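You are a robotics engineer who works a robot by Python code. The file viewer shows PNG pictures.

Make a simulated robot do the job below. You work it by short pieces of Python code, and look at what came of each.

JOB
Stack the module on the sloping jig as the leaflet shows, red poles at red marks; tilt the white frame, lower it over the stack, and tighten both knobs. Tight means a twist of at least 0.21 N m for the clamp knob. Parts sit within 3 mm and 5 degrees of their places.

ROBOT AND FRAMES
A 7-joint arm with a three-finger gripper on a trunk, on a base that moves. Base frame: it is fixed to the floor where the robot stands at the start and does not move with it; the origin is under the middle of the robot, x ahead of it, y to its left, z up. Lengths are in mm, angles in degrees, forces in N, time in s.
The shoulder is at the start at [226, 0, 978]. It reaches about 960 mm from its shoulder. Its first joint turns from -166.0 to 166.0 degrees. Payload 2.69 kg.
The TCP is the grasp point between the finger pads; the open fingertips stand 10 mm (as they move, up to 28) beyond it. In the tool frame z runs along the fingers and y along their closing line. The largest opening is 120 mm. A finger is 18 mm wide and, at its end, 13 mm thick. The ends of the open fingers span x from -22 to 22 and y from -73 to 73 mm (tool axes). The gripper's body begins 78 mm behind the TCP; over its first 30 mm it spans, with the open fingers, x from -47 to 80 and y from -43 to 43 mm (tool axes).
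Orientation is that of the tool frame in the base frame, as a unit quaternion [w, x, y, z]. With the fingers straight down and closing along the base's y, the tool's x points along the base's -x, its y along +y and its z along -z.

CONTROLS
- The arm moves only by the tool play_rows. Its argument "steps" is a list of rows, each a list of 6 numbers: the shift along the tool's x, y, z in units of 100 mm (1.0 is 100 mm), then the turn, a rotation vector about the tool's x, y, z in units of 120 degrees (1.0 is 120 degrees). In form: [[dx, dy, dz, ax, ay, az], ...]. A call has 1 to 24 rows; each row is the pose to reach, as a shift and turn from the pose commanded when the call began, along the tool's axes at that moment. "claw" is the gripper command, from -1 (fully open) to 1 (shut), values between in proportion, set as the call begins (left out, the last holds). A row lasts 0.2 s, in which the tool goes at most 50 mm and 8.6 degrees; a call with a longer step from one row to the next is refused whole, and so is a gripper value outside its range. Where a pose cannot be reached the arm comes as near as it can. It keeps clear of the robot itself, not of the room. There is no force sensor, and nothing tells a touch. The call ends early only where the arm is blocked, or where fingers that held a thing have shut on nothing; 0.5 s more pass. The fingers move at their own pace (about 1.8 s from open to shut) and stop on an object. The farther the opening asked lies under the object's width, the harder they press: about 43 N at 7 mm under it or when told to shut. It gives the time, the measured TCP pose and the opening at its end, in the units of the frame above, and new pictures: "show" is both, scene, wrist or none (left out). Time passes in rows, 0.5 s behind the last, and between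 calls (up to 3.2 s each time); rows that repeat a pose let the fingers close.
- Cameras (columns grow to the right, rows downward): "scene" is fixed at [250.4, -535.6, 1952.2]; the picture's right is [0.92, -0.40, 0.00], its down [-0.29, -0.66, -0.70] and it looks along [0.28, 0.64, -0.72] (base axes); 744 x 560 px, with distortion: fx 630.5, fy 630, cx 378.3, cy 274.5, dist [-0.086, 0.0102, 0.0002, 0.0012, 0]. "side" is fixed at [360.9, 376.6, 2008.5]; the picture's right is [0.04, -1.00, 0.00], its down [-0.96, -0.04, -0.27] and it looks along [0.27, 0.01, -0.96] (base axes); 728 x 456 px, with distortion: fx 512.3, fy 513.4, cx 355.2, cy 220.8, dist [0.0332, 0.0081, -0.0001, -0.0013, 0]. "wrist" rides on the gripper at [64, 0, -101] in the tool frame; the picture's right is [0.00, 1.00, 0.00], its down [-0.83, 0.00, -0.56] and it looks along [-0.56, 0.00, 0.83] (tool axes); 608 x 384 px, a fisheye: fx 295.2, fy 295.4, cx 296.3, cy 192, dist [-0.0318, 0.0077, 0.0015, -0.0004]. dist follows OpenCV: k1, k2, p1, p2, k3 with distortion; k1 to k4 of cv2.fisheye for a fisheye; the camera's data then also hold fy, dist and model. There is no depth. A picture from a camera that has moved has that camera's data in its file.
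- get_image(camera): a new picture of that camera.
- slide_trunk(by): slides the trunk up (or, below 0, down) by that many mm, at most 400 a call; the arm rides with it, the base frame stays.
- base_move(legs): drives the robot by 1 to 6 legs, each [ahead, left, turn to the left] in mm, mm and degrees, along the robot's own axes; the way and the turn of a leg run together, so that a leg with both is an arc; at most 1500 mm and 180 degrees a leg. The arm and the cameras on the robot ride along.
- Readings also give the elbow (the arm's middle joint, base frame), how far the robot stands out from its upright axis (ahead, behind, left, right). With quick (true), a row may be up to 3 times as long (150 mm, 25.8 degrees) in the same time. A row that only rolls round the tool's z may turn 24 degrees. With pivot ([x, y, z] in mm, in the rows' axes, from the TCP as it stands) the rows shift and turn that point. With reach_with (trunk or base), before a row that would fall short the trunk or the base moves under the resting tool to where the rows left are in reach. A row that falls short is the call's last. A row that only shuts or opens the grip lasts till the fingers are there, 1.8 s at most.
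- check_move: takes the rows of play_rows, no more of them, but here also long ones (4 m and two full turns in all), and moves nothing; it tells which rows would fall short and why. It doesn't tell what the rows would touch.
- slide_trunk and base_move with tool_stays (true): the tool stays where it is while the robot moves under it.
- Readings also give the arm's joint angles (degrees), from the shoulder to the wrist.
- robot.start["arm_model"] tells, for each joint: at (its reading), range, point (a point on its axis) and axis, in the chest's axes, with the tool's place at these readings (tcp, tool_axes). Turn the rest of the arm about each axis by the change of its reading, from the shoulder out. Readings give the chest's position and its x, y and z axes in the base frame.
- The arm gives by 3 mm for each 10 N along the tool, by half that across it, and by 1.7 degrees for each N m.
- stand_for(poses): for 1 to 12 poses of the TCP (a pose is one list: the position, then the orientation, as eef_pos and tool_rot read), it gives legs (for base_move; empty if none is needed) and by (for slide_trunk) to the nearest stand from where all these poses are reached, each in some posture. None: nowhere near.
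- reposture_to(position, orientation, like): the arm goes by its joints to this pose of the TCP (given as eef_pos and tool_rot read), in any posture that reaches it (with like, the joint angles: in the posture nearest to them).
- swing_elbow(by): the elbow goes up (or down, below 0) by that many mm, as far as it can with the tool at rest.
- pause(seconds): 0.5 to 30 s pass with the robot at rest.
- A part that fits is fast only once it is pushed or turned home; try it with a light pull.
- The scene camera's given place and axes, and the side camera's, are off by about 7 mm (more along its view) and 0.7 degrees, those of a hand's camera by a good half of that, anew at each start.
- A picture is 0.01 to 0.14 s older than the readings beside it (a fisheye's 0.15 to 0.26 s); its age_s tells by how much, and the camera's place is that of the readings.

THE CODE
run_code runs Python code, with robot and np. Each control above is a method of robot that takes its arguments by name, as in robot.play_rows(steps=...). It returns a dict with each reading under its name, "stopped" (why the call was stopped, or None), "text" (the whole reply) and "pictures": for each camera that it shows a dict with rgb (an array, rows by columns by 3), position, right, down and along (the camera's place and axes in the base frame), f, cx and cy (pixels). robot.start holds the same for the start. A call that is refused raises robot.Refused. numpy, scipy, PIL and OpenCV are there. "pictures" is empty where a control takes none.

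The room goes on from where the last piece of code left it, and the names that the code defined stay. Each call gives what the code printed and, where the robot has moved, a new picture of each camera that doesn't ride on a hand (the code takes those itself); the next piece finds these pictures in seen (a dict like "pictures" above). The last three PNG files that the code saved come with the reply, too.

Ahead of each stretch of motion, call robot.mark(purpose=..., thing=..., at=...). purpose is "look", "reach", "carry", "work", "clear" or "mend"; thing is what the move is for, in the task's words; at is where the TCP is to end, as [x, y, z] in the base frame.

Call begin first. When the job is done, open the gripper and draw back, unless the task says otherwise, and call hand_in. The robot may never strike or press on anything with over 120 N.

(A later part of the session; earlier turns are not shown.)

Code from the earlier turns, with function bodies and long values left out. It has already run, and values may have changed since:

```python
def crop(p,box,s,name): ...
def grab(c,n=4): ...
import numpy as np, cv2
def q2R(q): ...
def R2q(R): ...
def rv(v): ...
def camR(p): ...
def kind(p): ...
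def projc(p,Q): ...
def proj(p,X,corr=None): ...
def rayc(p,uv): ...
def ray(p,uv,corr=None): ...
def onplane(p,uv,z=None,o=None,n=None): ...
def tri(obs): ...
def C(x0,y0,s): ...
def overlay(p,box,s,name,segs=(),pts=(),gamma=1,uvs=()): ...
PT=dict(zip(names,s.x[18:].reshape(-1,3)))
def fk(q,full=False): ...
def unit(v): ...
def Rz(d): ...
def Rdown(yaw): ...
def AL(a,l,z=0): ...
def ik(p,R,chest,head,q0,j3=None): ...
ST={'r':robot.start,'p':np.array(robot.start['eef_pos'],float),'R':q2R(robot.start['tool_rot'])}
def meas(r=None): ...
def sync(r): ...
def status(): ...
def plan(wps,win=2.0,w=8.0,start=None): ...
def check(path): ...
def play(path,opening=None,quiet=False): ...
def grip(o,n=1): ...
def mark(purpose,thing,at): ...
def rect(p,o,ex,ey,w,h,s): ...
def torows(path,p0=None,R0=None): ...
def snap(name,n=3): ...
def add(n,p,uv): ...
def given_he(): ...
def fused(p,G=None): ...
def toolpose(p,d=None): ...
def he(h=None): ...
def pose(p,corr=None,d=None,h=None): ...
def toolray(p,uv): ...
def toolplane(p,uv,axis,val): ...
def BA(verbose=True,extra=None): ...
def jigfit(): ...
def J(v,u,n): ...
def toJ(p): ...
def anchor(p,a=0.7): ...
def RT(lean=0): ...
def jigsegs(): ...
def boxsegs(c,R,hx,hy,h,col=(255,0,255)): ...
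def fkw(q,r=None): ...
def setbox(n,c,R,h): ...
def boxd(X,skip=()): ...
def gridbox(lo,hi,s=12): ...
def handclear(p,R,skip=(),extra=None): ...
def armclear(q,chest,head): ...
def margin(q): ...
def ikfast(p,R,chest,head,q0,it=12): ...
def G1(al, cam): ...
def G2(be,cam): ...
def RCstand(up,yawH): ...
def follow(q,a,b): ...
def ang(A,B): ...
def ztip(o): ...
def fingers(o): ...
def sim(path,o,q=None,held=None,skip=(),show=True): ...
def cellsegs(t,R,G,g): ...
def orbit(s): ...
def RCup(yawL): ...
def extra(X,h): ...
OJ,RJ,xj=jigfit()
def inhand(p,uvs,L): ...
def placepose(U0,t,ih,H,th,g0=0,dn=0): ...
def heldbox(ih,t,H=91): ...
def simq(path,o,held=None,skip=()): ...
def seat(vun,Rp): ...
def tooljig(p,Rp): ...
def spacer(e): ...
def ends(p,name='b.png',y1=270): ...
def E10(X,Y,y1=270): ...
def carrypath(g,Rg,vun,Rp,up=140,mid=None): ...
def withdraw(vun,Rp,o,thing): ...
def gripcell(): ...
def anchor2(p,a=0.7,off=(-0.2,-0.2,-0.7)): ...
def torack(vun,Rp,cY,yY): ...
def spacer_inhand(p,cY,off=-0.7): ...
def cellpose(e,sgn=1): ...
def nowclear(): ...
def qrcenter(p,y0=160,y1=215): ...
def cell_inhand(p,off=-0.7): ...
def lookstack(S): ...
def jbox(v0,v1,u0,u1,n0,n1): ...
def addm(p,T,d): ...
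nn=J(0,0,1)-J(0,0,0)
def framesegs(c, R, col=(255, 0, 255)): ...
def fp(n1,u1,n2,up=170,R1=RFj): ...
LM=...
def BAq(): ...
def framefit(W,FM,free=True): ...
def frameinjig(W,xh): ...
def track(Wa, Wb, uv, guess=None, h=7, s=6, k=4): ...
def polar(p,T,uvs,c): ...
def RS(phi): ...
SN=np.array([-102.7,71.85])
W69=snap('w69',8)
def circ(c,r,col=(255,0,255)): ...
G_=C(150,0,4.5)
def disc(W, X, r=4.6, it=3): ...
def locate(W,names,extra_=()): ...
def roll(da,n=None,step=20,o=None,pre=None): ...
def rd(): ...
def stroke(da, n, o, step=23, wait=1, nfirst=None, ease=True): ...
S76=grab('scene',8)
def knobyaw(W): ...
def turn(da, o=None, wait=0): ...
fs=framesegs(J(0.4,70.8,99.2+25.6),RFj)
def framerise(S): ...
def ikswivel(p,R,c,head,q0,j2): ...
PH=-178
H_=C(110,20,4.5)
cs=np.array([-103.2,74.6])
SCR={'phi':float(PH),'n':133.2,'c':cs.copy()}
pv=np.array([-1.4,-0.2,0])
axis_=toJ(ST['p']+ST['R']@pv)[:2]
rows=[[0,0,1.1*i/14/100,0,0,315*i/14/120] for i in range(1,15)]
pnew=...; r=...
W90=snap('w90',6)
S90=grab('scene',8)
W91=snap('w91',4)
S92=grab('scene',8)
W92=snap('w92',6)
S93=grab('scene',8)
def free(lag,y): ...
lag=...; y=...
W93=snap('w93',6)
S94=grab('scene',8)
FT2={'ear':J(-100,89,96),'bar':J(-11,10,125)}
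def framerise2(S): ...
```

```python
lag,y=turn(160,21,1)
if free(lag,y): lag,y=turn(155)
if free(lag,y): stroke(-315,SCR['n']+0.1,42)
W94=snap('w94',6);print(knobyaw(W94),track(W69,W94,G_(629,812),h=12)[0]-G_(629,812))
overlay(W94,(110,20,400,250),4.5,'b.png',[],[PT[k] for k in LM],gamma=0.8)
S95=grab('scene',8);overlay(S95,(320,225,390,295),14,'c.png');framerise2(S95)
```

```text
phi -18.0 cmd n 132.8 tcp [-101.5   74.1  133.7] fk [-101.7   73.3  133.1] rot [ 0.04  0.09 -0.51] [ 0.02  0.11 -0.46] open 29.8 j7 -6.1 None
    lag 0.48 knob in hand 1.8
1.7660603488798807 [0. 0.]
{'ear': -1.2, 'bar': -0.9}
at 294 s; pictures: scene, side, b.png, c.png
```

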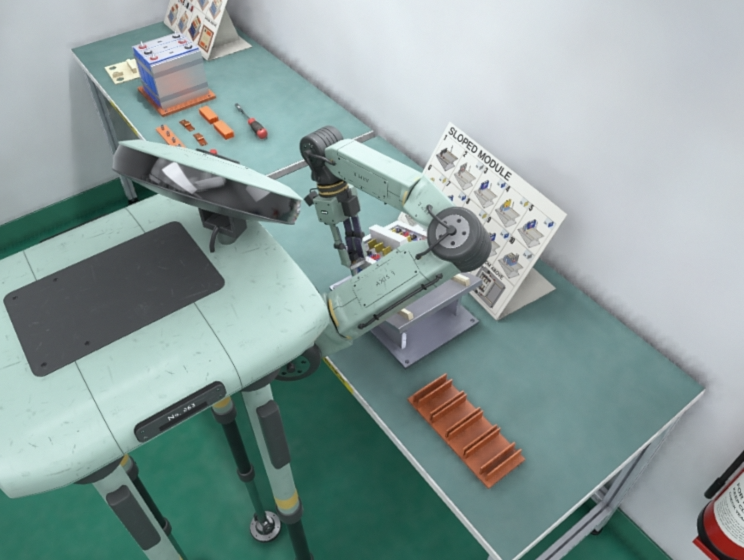

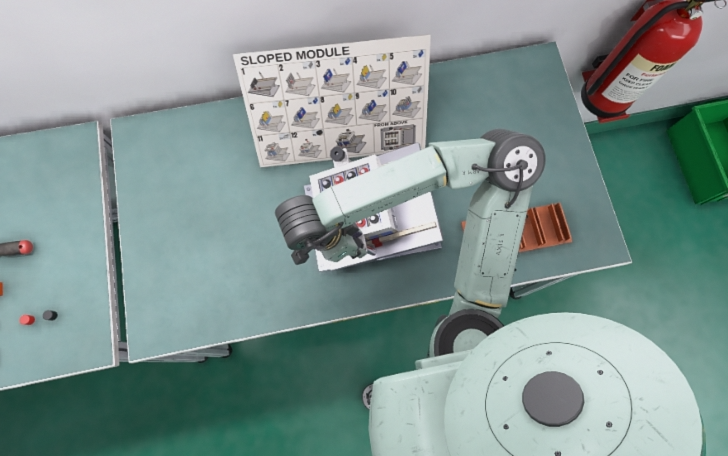

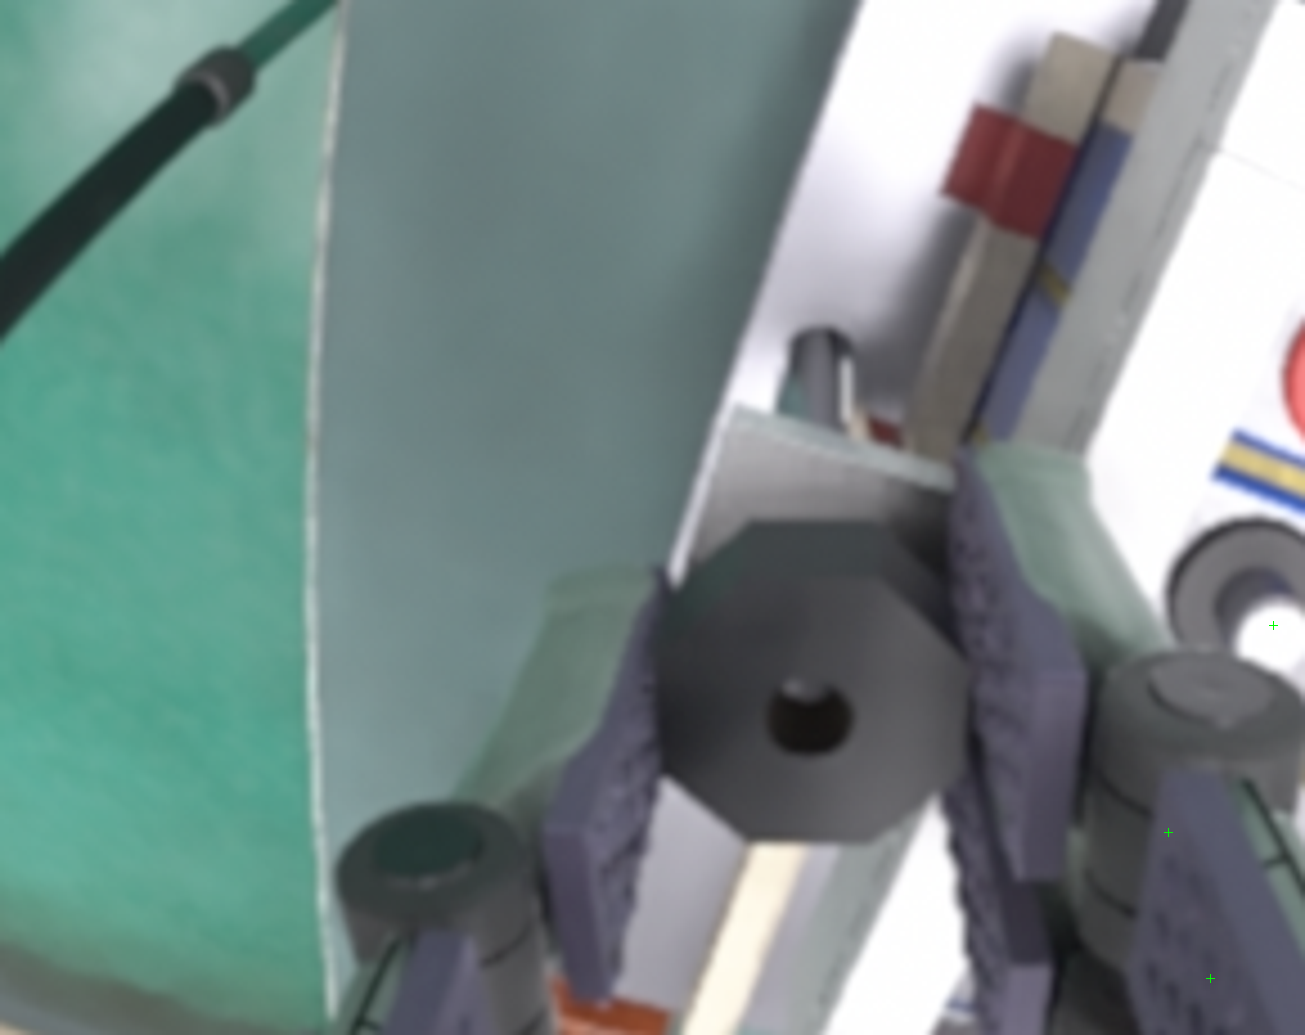

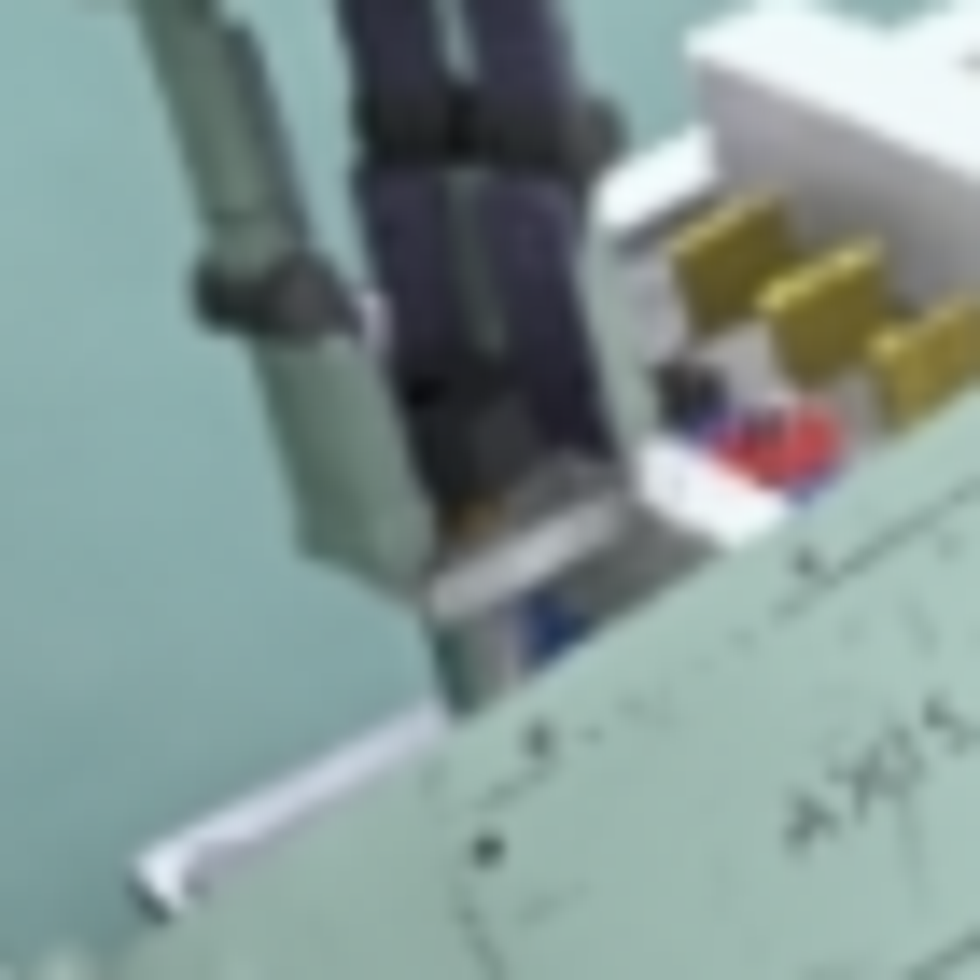

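```python
lag,y=turn(90)
if lag<0.9 and abs(y)<4 and not ST['r']['stopped']: lag,y=turn(80)
W95=snap('w95',6)
overlay(W95,(0,0,608,384),2.2,'b.png',fs,[PT[k] for k in LM],gamma=0.8)
S96=grab('scene',8);overlay(S96,(320,225,390,295),14,'c.png');framerise2(S96)
```

```text
phi 72.0 cmd n 132.4 tcp [-102.3   73.9  133.5] fk [-103.5   72.4  132.6] rot [-0.   -0.21 -0.25] [ 0.01 -0.13 -0.13] open 29.8 j7 84.9 None
    lag 0.19 knob in hand -12.4
{'ear': -0.3, 'bar': -1.2}
at 296 s; pictures: scene, side, b.png, c.png
```

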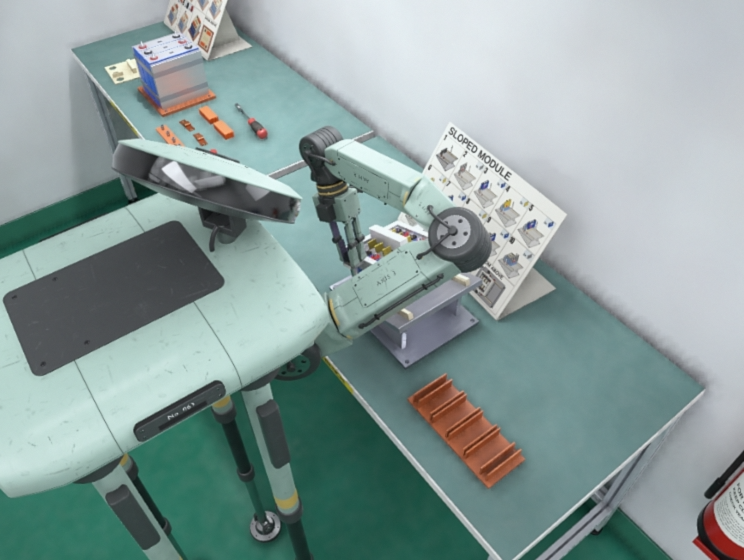

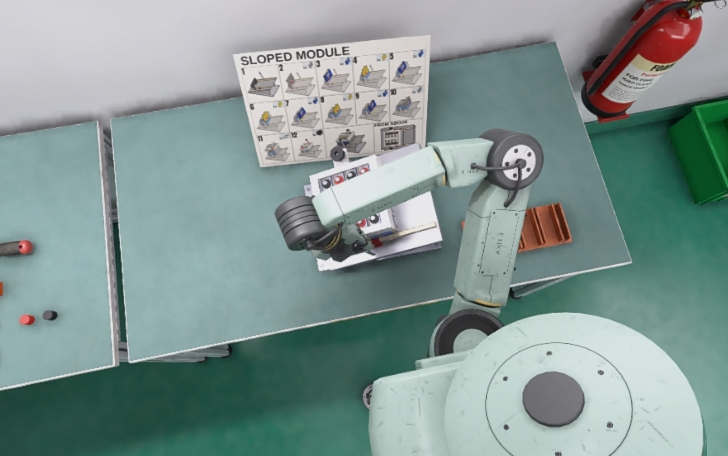

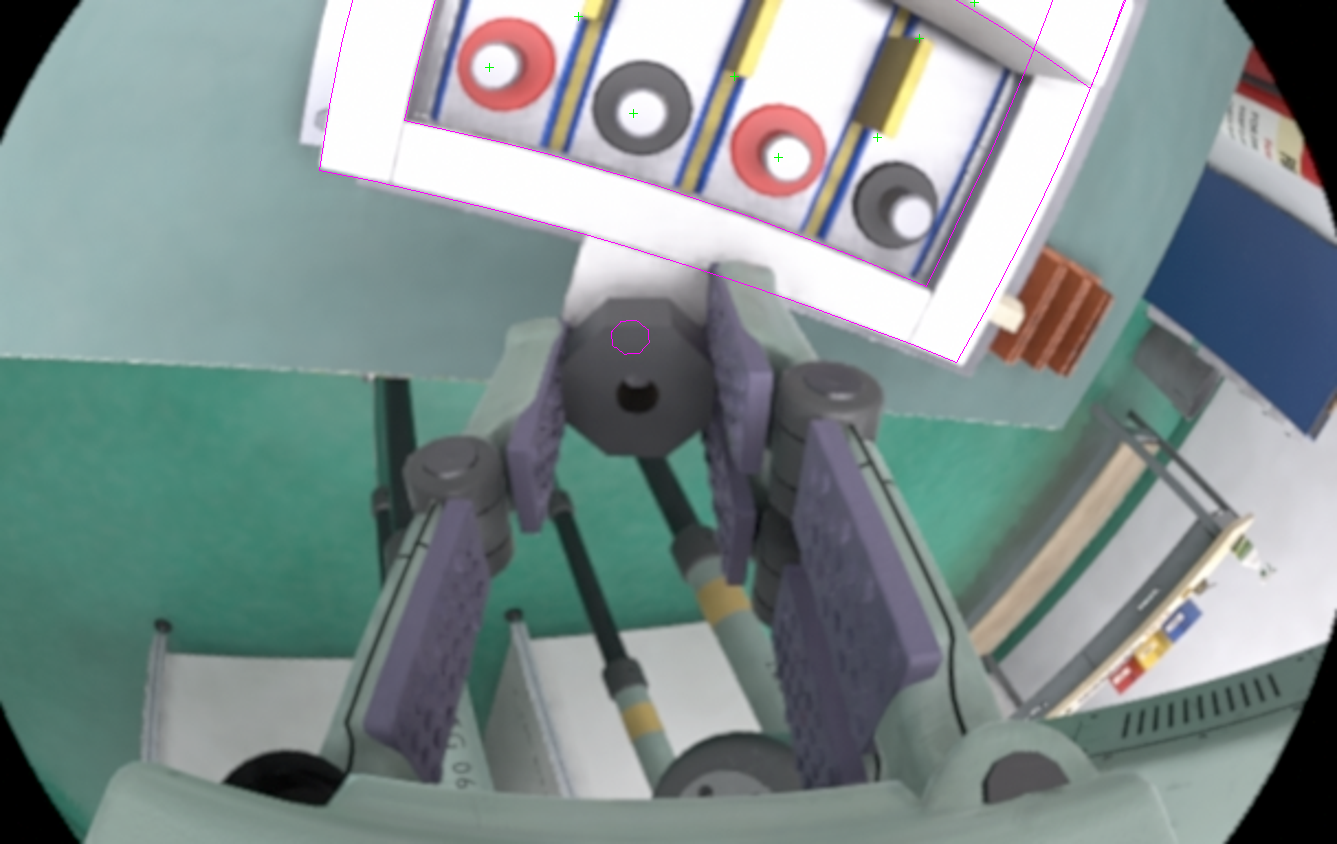

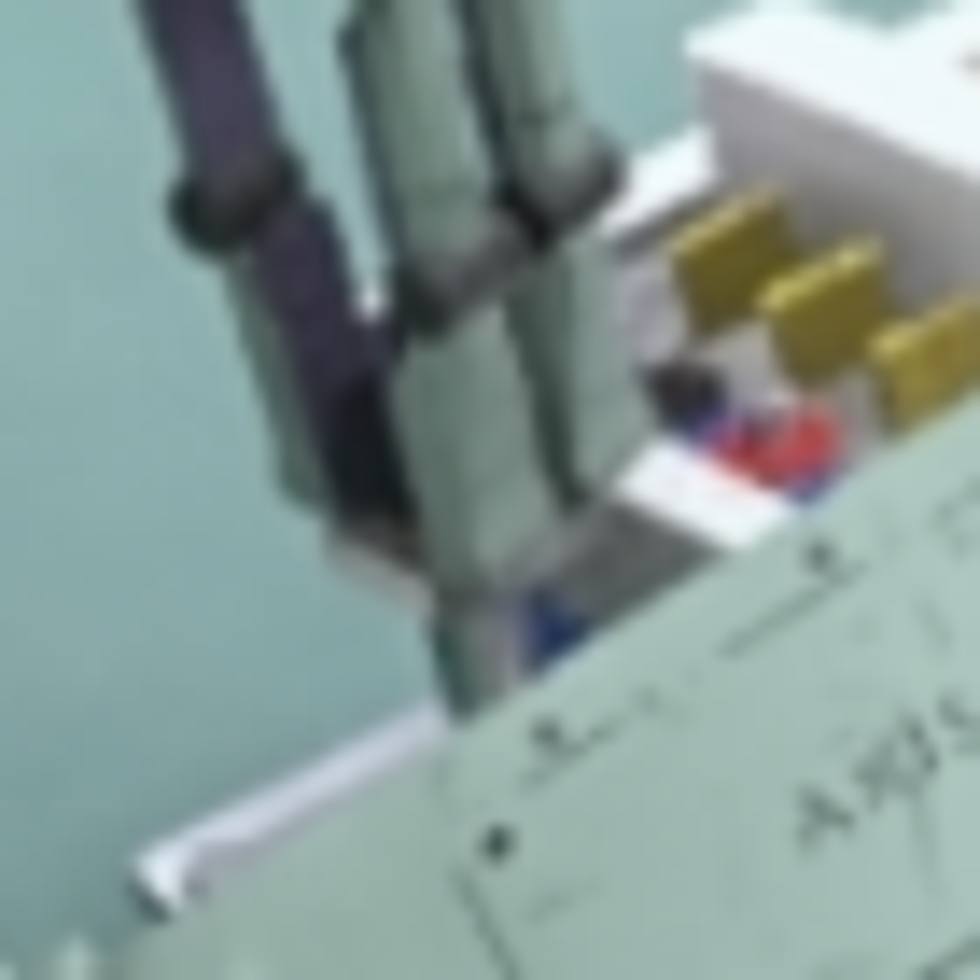

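```python
lag,y=turn(72)
lag,y=turn(8)
W96=snap('w96',6)
overlay(W96,(0,0,608,384),2.2,'b.png',fs,[PT[k] for k in LM],gamma=0.8)
S97=grab('scene',8);overlay(S97,(320,225,390,295),14,'c.png');framerise2(S97)
```

```text
phi 144.0 cmd n 132.2 tcp [-102.    72.5  133.5] fk [-102.4   72.6  133.3] rot [-0.12 -0.06 -0.01] [ 0.01 -0.05 -0.08] open 29.8 j7 154.4 None
    lag 0.04 knob in hand 0.3
phi 152.0 cmd n 132.2 tcp [-101.9   72.5  133.5] fk [-102.2   72.7  133. ] rot [-0.13 -0.13 -0.59] [-0.15 -0.15 -0.46] open 29.8 j7 160.3 None
    lag 0.52 knob in hand 0.2
{'ear': -5.6, 'bar': -1.2}
at 298 s; pictures: scene, side, b.png, c.png
```

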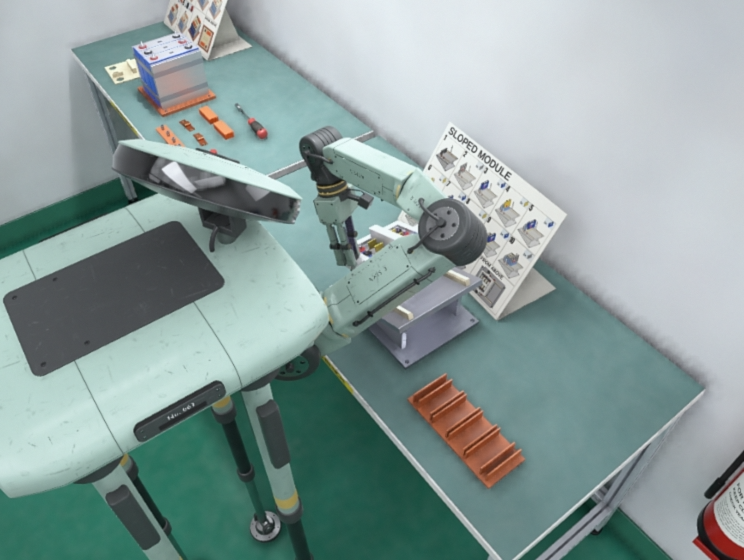

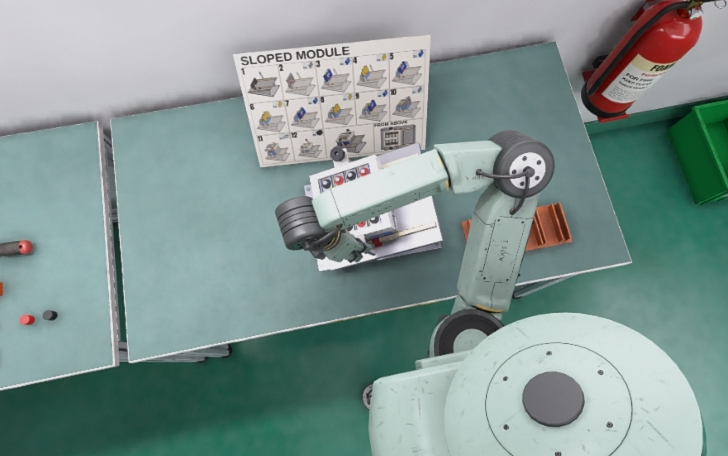

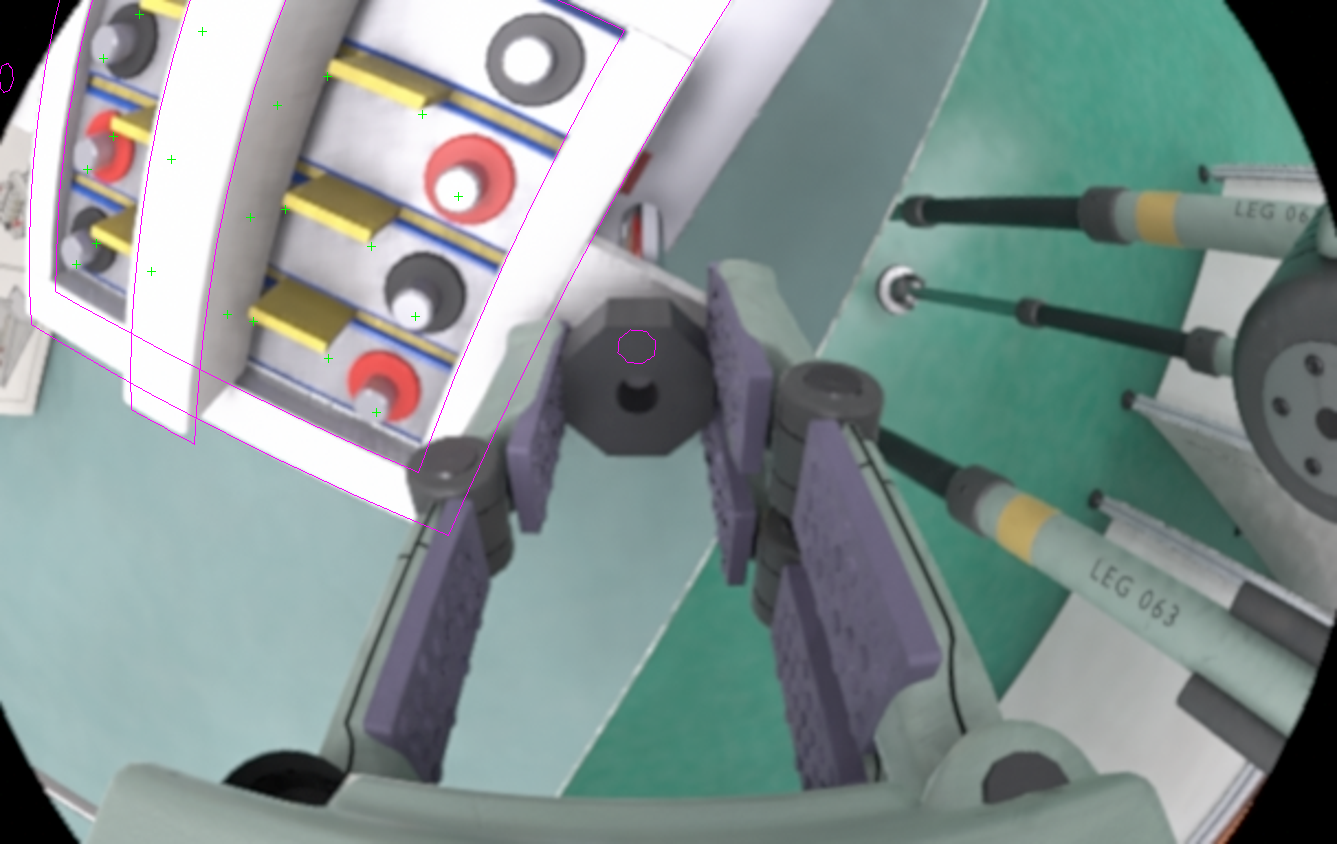

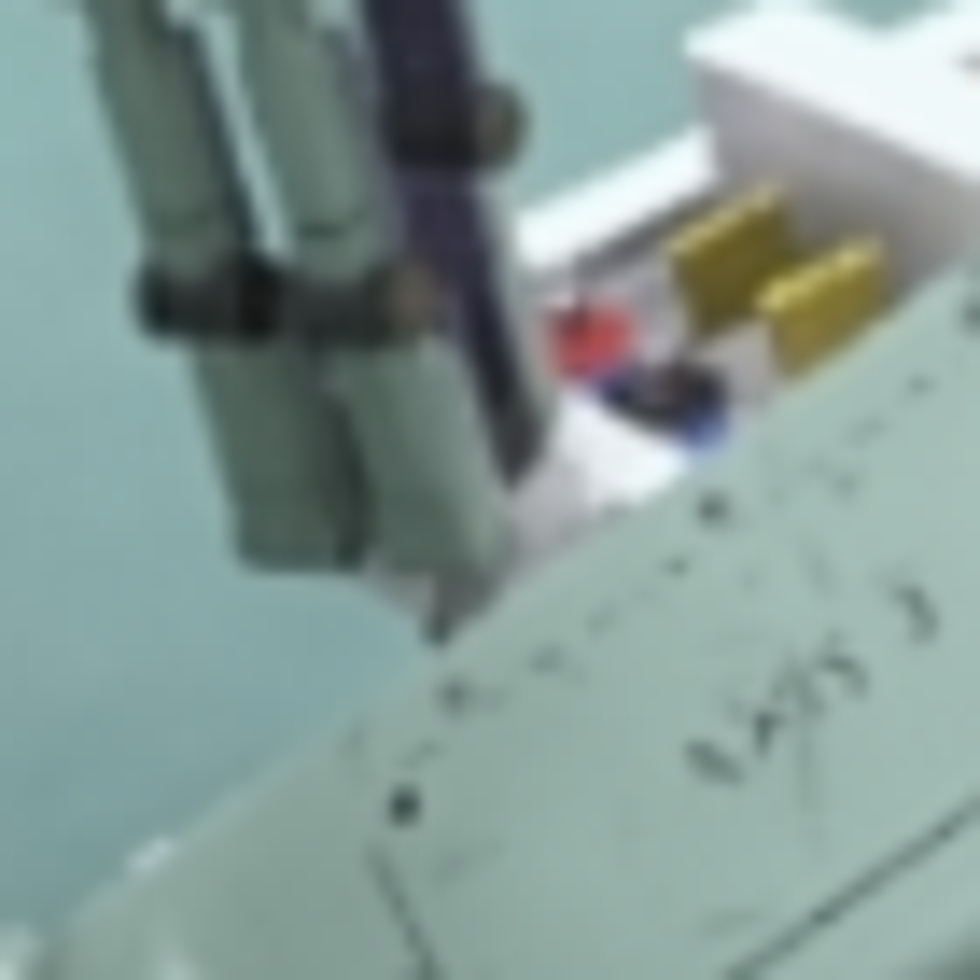

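```python
roll(0,None,o=42)
stroke(-315,SCR['n']+0.2,42,wait=0)
W97=snap('w97',6);print(knobyaw(W97),track(W69,W97,G_(629,812),h=12)[0]-G_(629,812))
overlay(W97,(110,20,400,250),4.5,'b.png',[],[PT[k] for k in LM],gamma=0.8)
S98=grab('scene',8);overlay(S98,(320,225,390,295),14,'c.png');framerise2(S98);framerise(S98)
```

```text
phi 152.0 cmd n 132.2 tcp [-101.9   72.5  133.5] fk [-102.1   72.5  133.4] rot [-0.31 -0.3   0.15] [-0.19 -0.14  0.09] open 42.4 j7 160.7 None
phi -163.0 cmd n 132.4 tcp [-104.    72.3  134. ] fk [-103.1   71.   133. ] rot [-0.21 -0.14 -0.27] [-0.08 -0.22 -0.27] open 42.4 j7 -145.0 None
-4.858462919034353 [-2.75  2.75]
{'ear': -1.9, 'bar': -1.2}
{'near corner top': 5.0, 'near corner low': 0.3, 'bar': 1.2, 'far corner': -7.5, 'ear': 0.9}
at 302 s; pictures: scene, side, b.png, c.png
```

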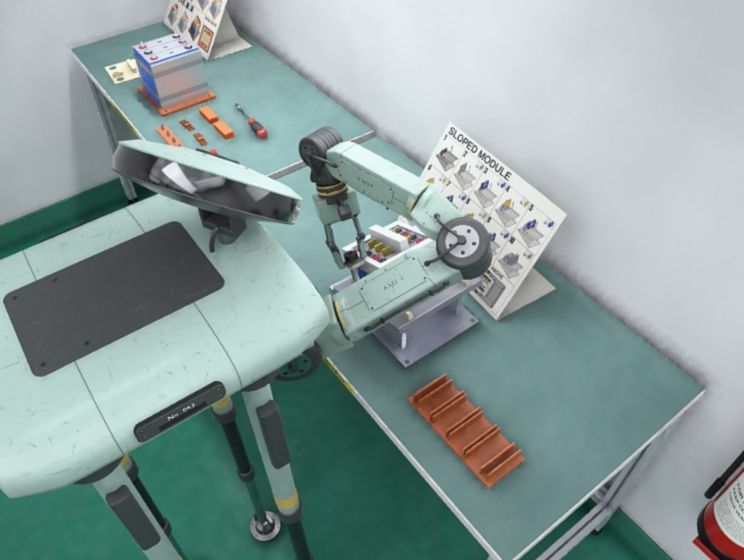

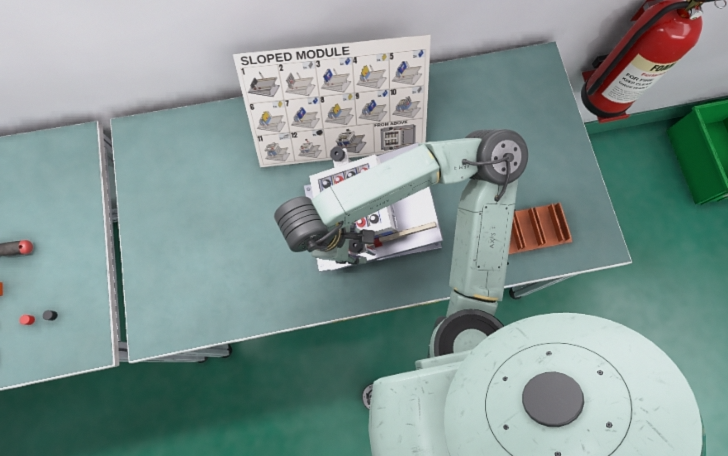

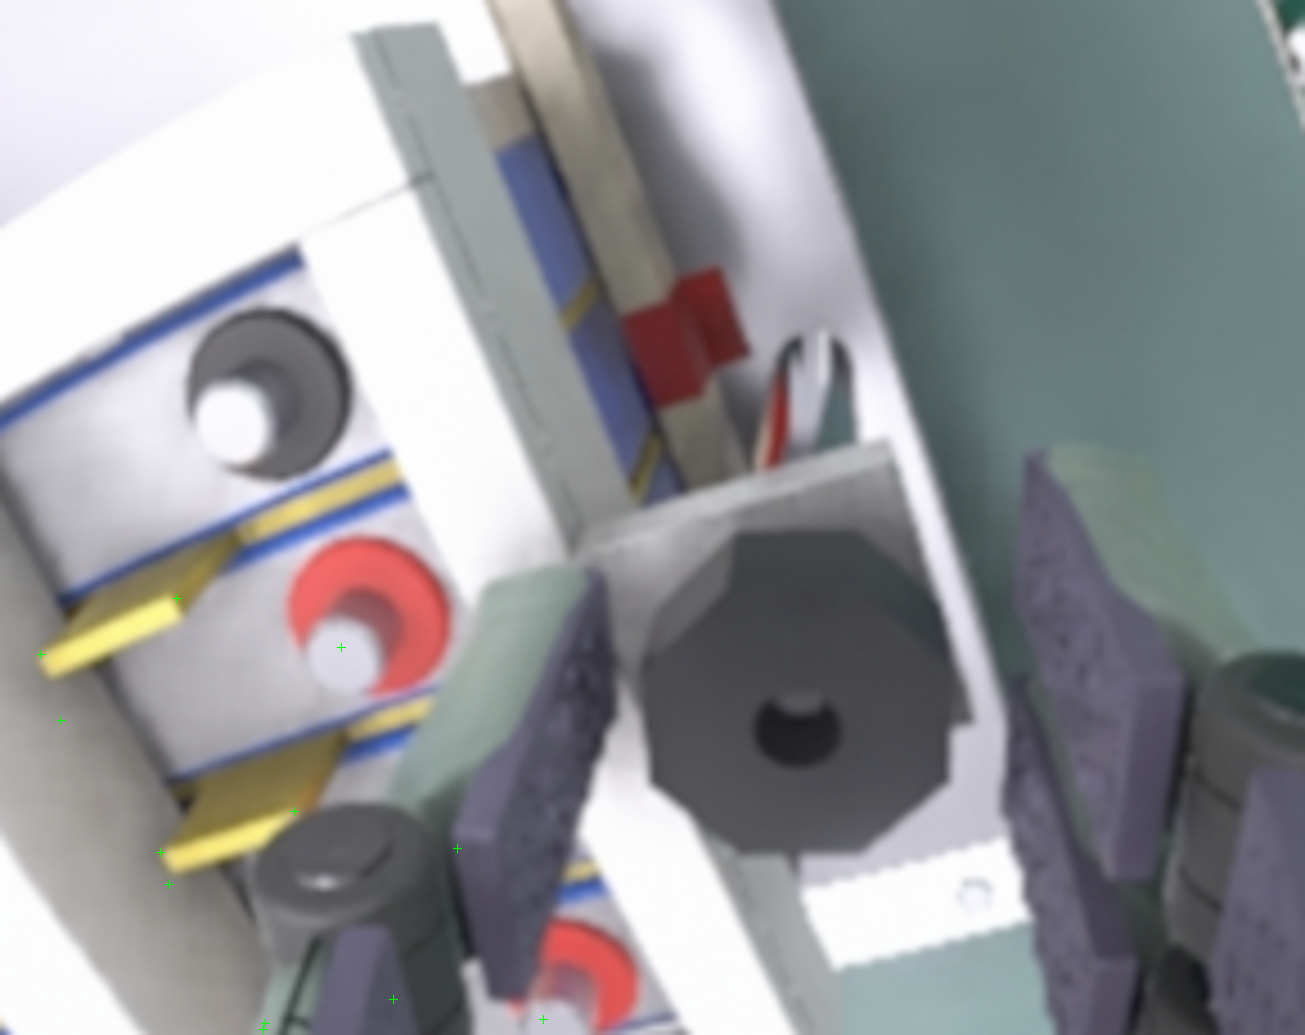

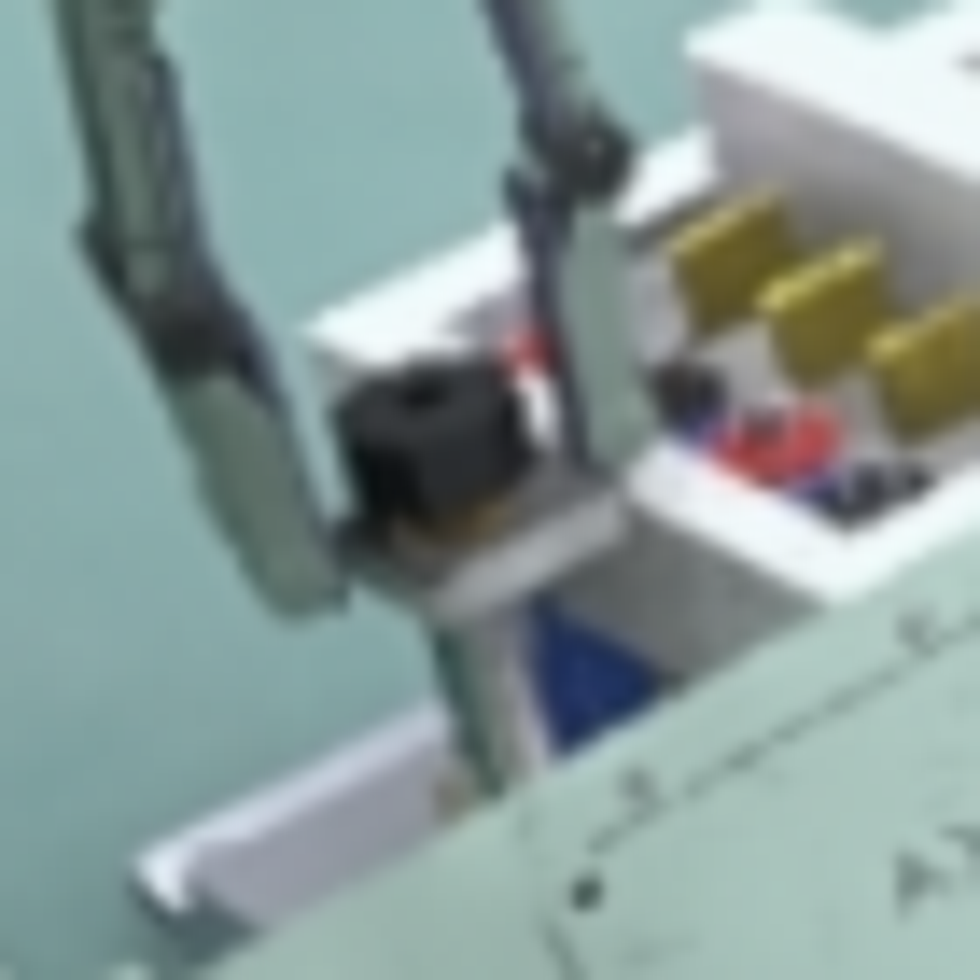

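```python
lag,y=turn(150,20,1)
for da in (70,40,20,20,18):
    if lag>0.85 or ST['r']['opening']>30.6 or ST['r']['stopped']: break
    lag,y=turn(da)
W98=snap('w98',6)
overlay(W98,(0,0,608,384),2.2,'b.png',gamma=0.8)
S99=grab('scene',8);overlay(S99,(320,225,390,295),14,'c.png');framerise2(S99)
```

```text
phi -13.0 cmd n 131.8 tcp [-102.5   73.3  132.4] fk [-101.5   71.6  132.5] rot [ 0.09  0.05 -0.4 ] [ 0.08  0.   -0.43] open 29.7 j7 -1.4 None
    lag 0.41 knob in hand 0.0
phi 57.0 cmd n 131.6 tcp [-101.8   73.1  130.6] fk [-100.9   71.5  132.6] rot [ 0.12  0.21 -1.01] [-0.04  0.23 -1.12] open 30.8 j7 68.4 None
    lag 1.06 knob in hand -6.5
{'ear': 0.6, 'bar': -1.6}
at 306 s; pictures: scene, side, b.png, c.png
```

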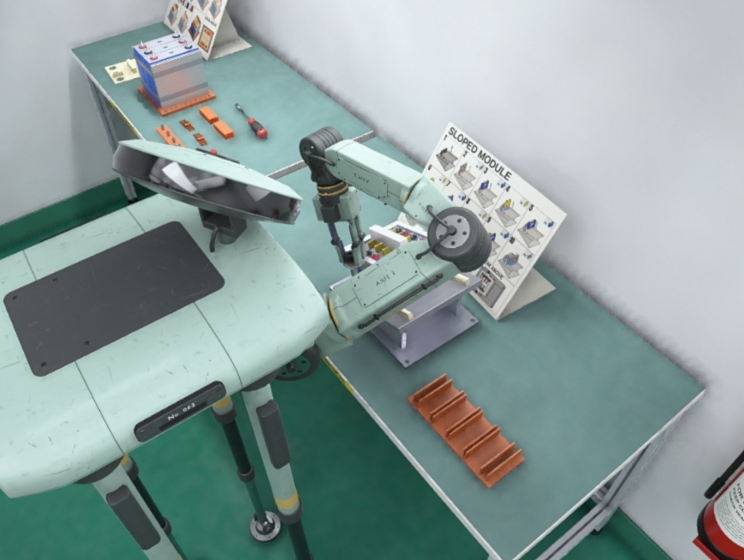

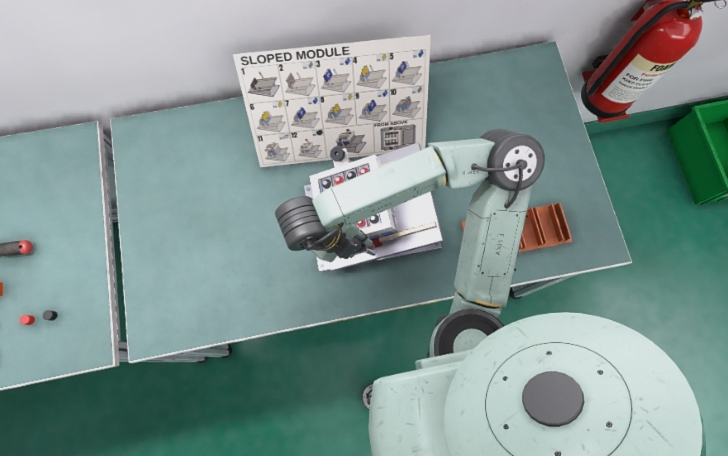

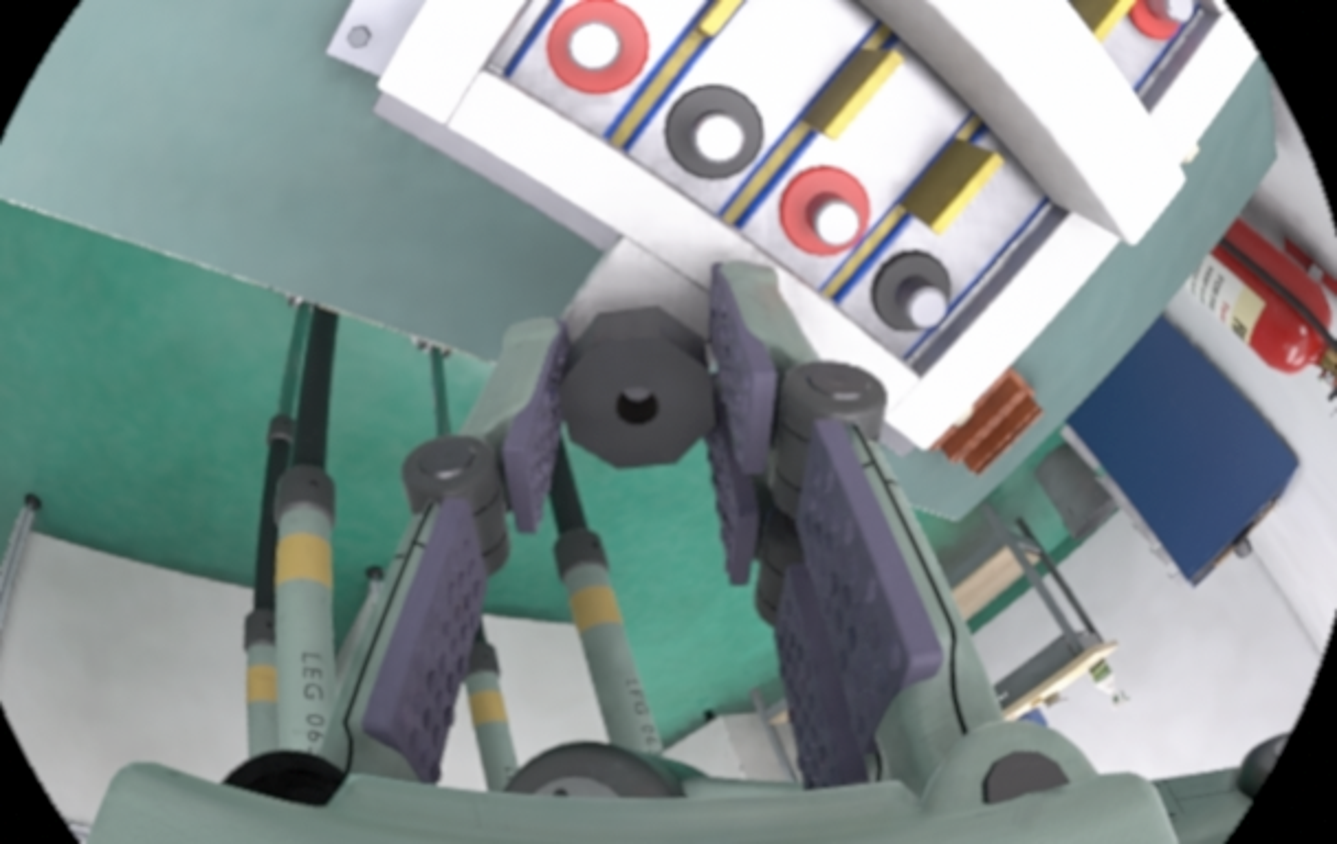

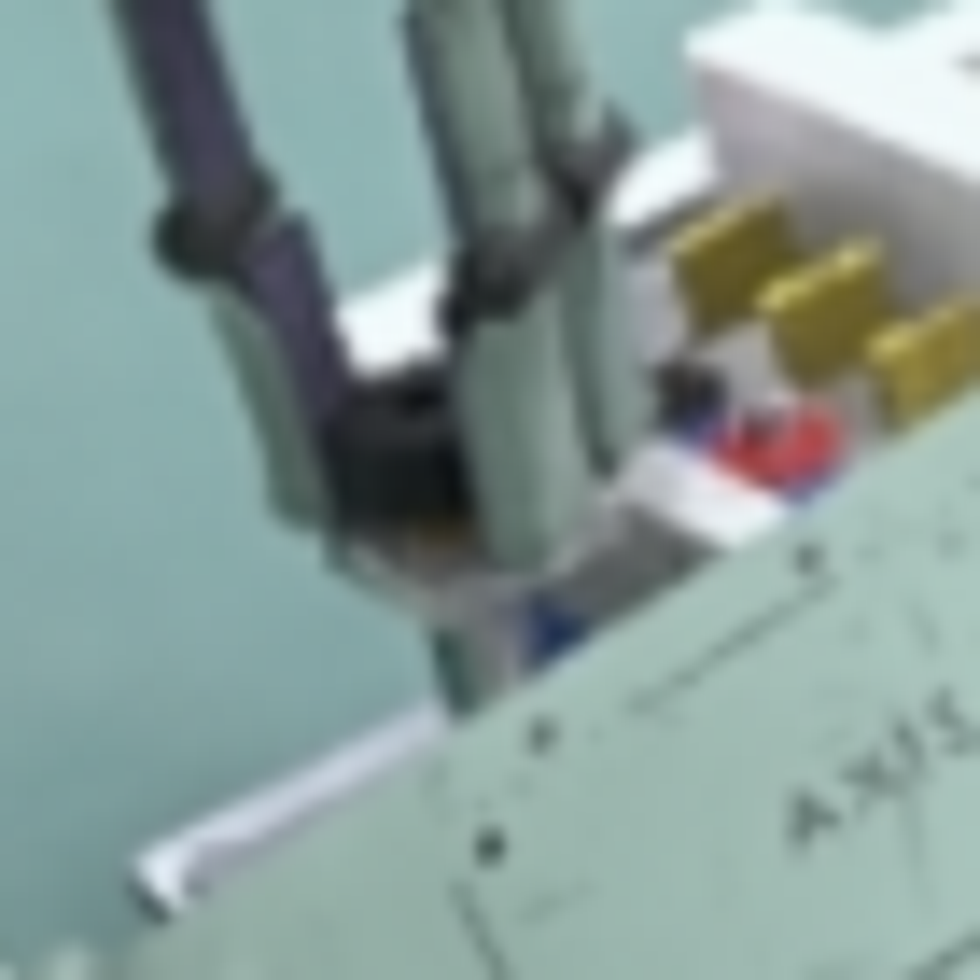

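```python
pe=np.array([690,110,1090.])
mark('clear','clamp knob',pe)
roll(0,None,o=46)
W99=snap('w99',6);print('knob in hand',knobyaw(W99))
setbox('KN',J(*SN,110),RJ,[14,14,11.5])
path=plan([(J(*SCR['c'],163),RS(57),16),(pe,Rdown(40),42)])
res=simq(path,46);print(res[:3])
if res[0]:
    play(path,70)
    W100=snap('w100',6)
    SE=grab('scene',10);SDE=grab('side',10);framerise(SE)
    overlay(SE,(320,195,490,370),7,'a.png',fs)
    overlay(SDE,(290,130,455,285),7.5,'b.png',fs)
    overlay(W99,(0,0,608,384),2.2,'c.png',gamma=0.8)
```

```text
phi 57.0 cmd n 131.6 tcp [-102.1   72.8  130.8] fk [-101.4   71.4  132.4] rot [-0.35 -0.08  0.09] [-0.16 -0.05  0.15] open 45.7 j7 69.4 None
knob in hand -7.030973299151813
hand [-2, 3, 8, 9, 16, 27, 43, 75, 98, 114, 131, 138] 
arm [114, 125, 135, 138, 143, 145, 159, 181, 193, 198, 200, 200] 
held [] 
q [ 26. 108. -69. 119. -52. 110.  15.] [ 92. 117. -47. 129. -49. 115.  72.]
12 rows: every row is in reach
(True, -2, 114)
t 309.8 stopped None pos [ 690.7  110.1 1091.2] open 69.7 | meas-cmd(tool) [ 0.6   0.37 -1.2 ] [0.   0.   0.01]
   q [90.5, 108.1, -48.7, 118.7, -51.3, 113.7, 16.3] elbow [490.4, -141.8, 1162.6] base [174.1, 130.8, 13.1] chest [295.7, 159.3, 1028.7]
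{'near corner top': -0.0, 'near corner low': 0.3, 'bar': 0.6, 'far corner': 2.5, 'ear': -0.0}
at 310 s; pictures: scene, side, a.png, b.png, c.png
```

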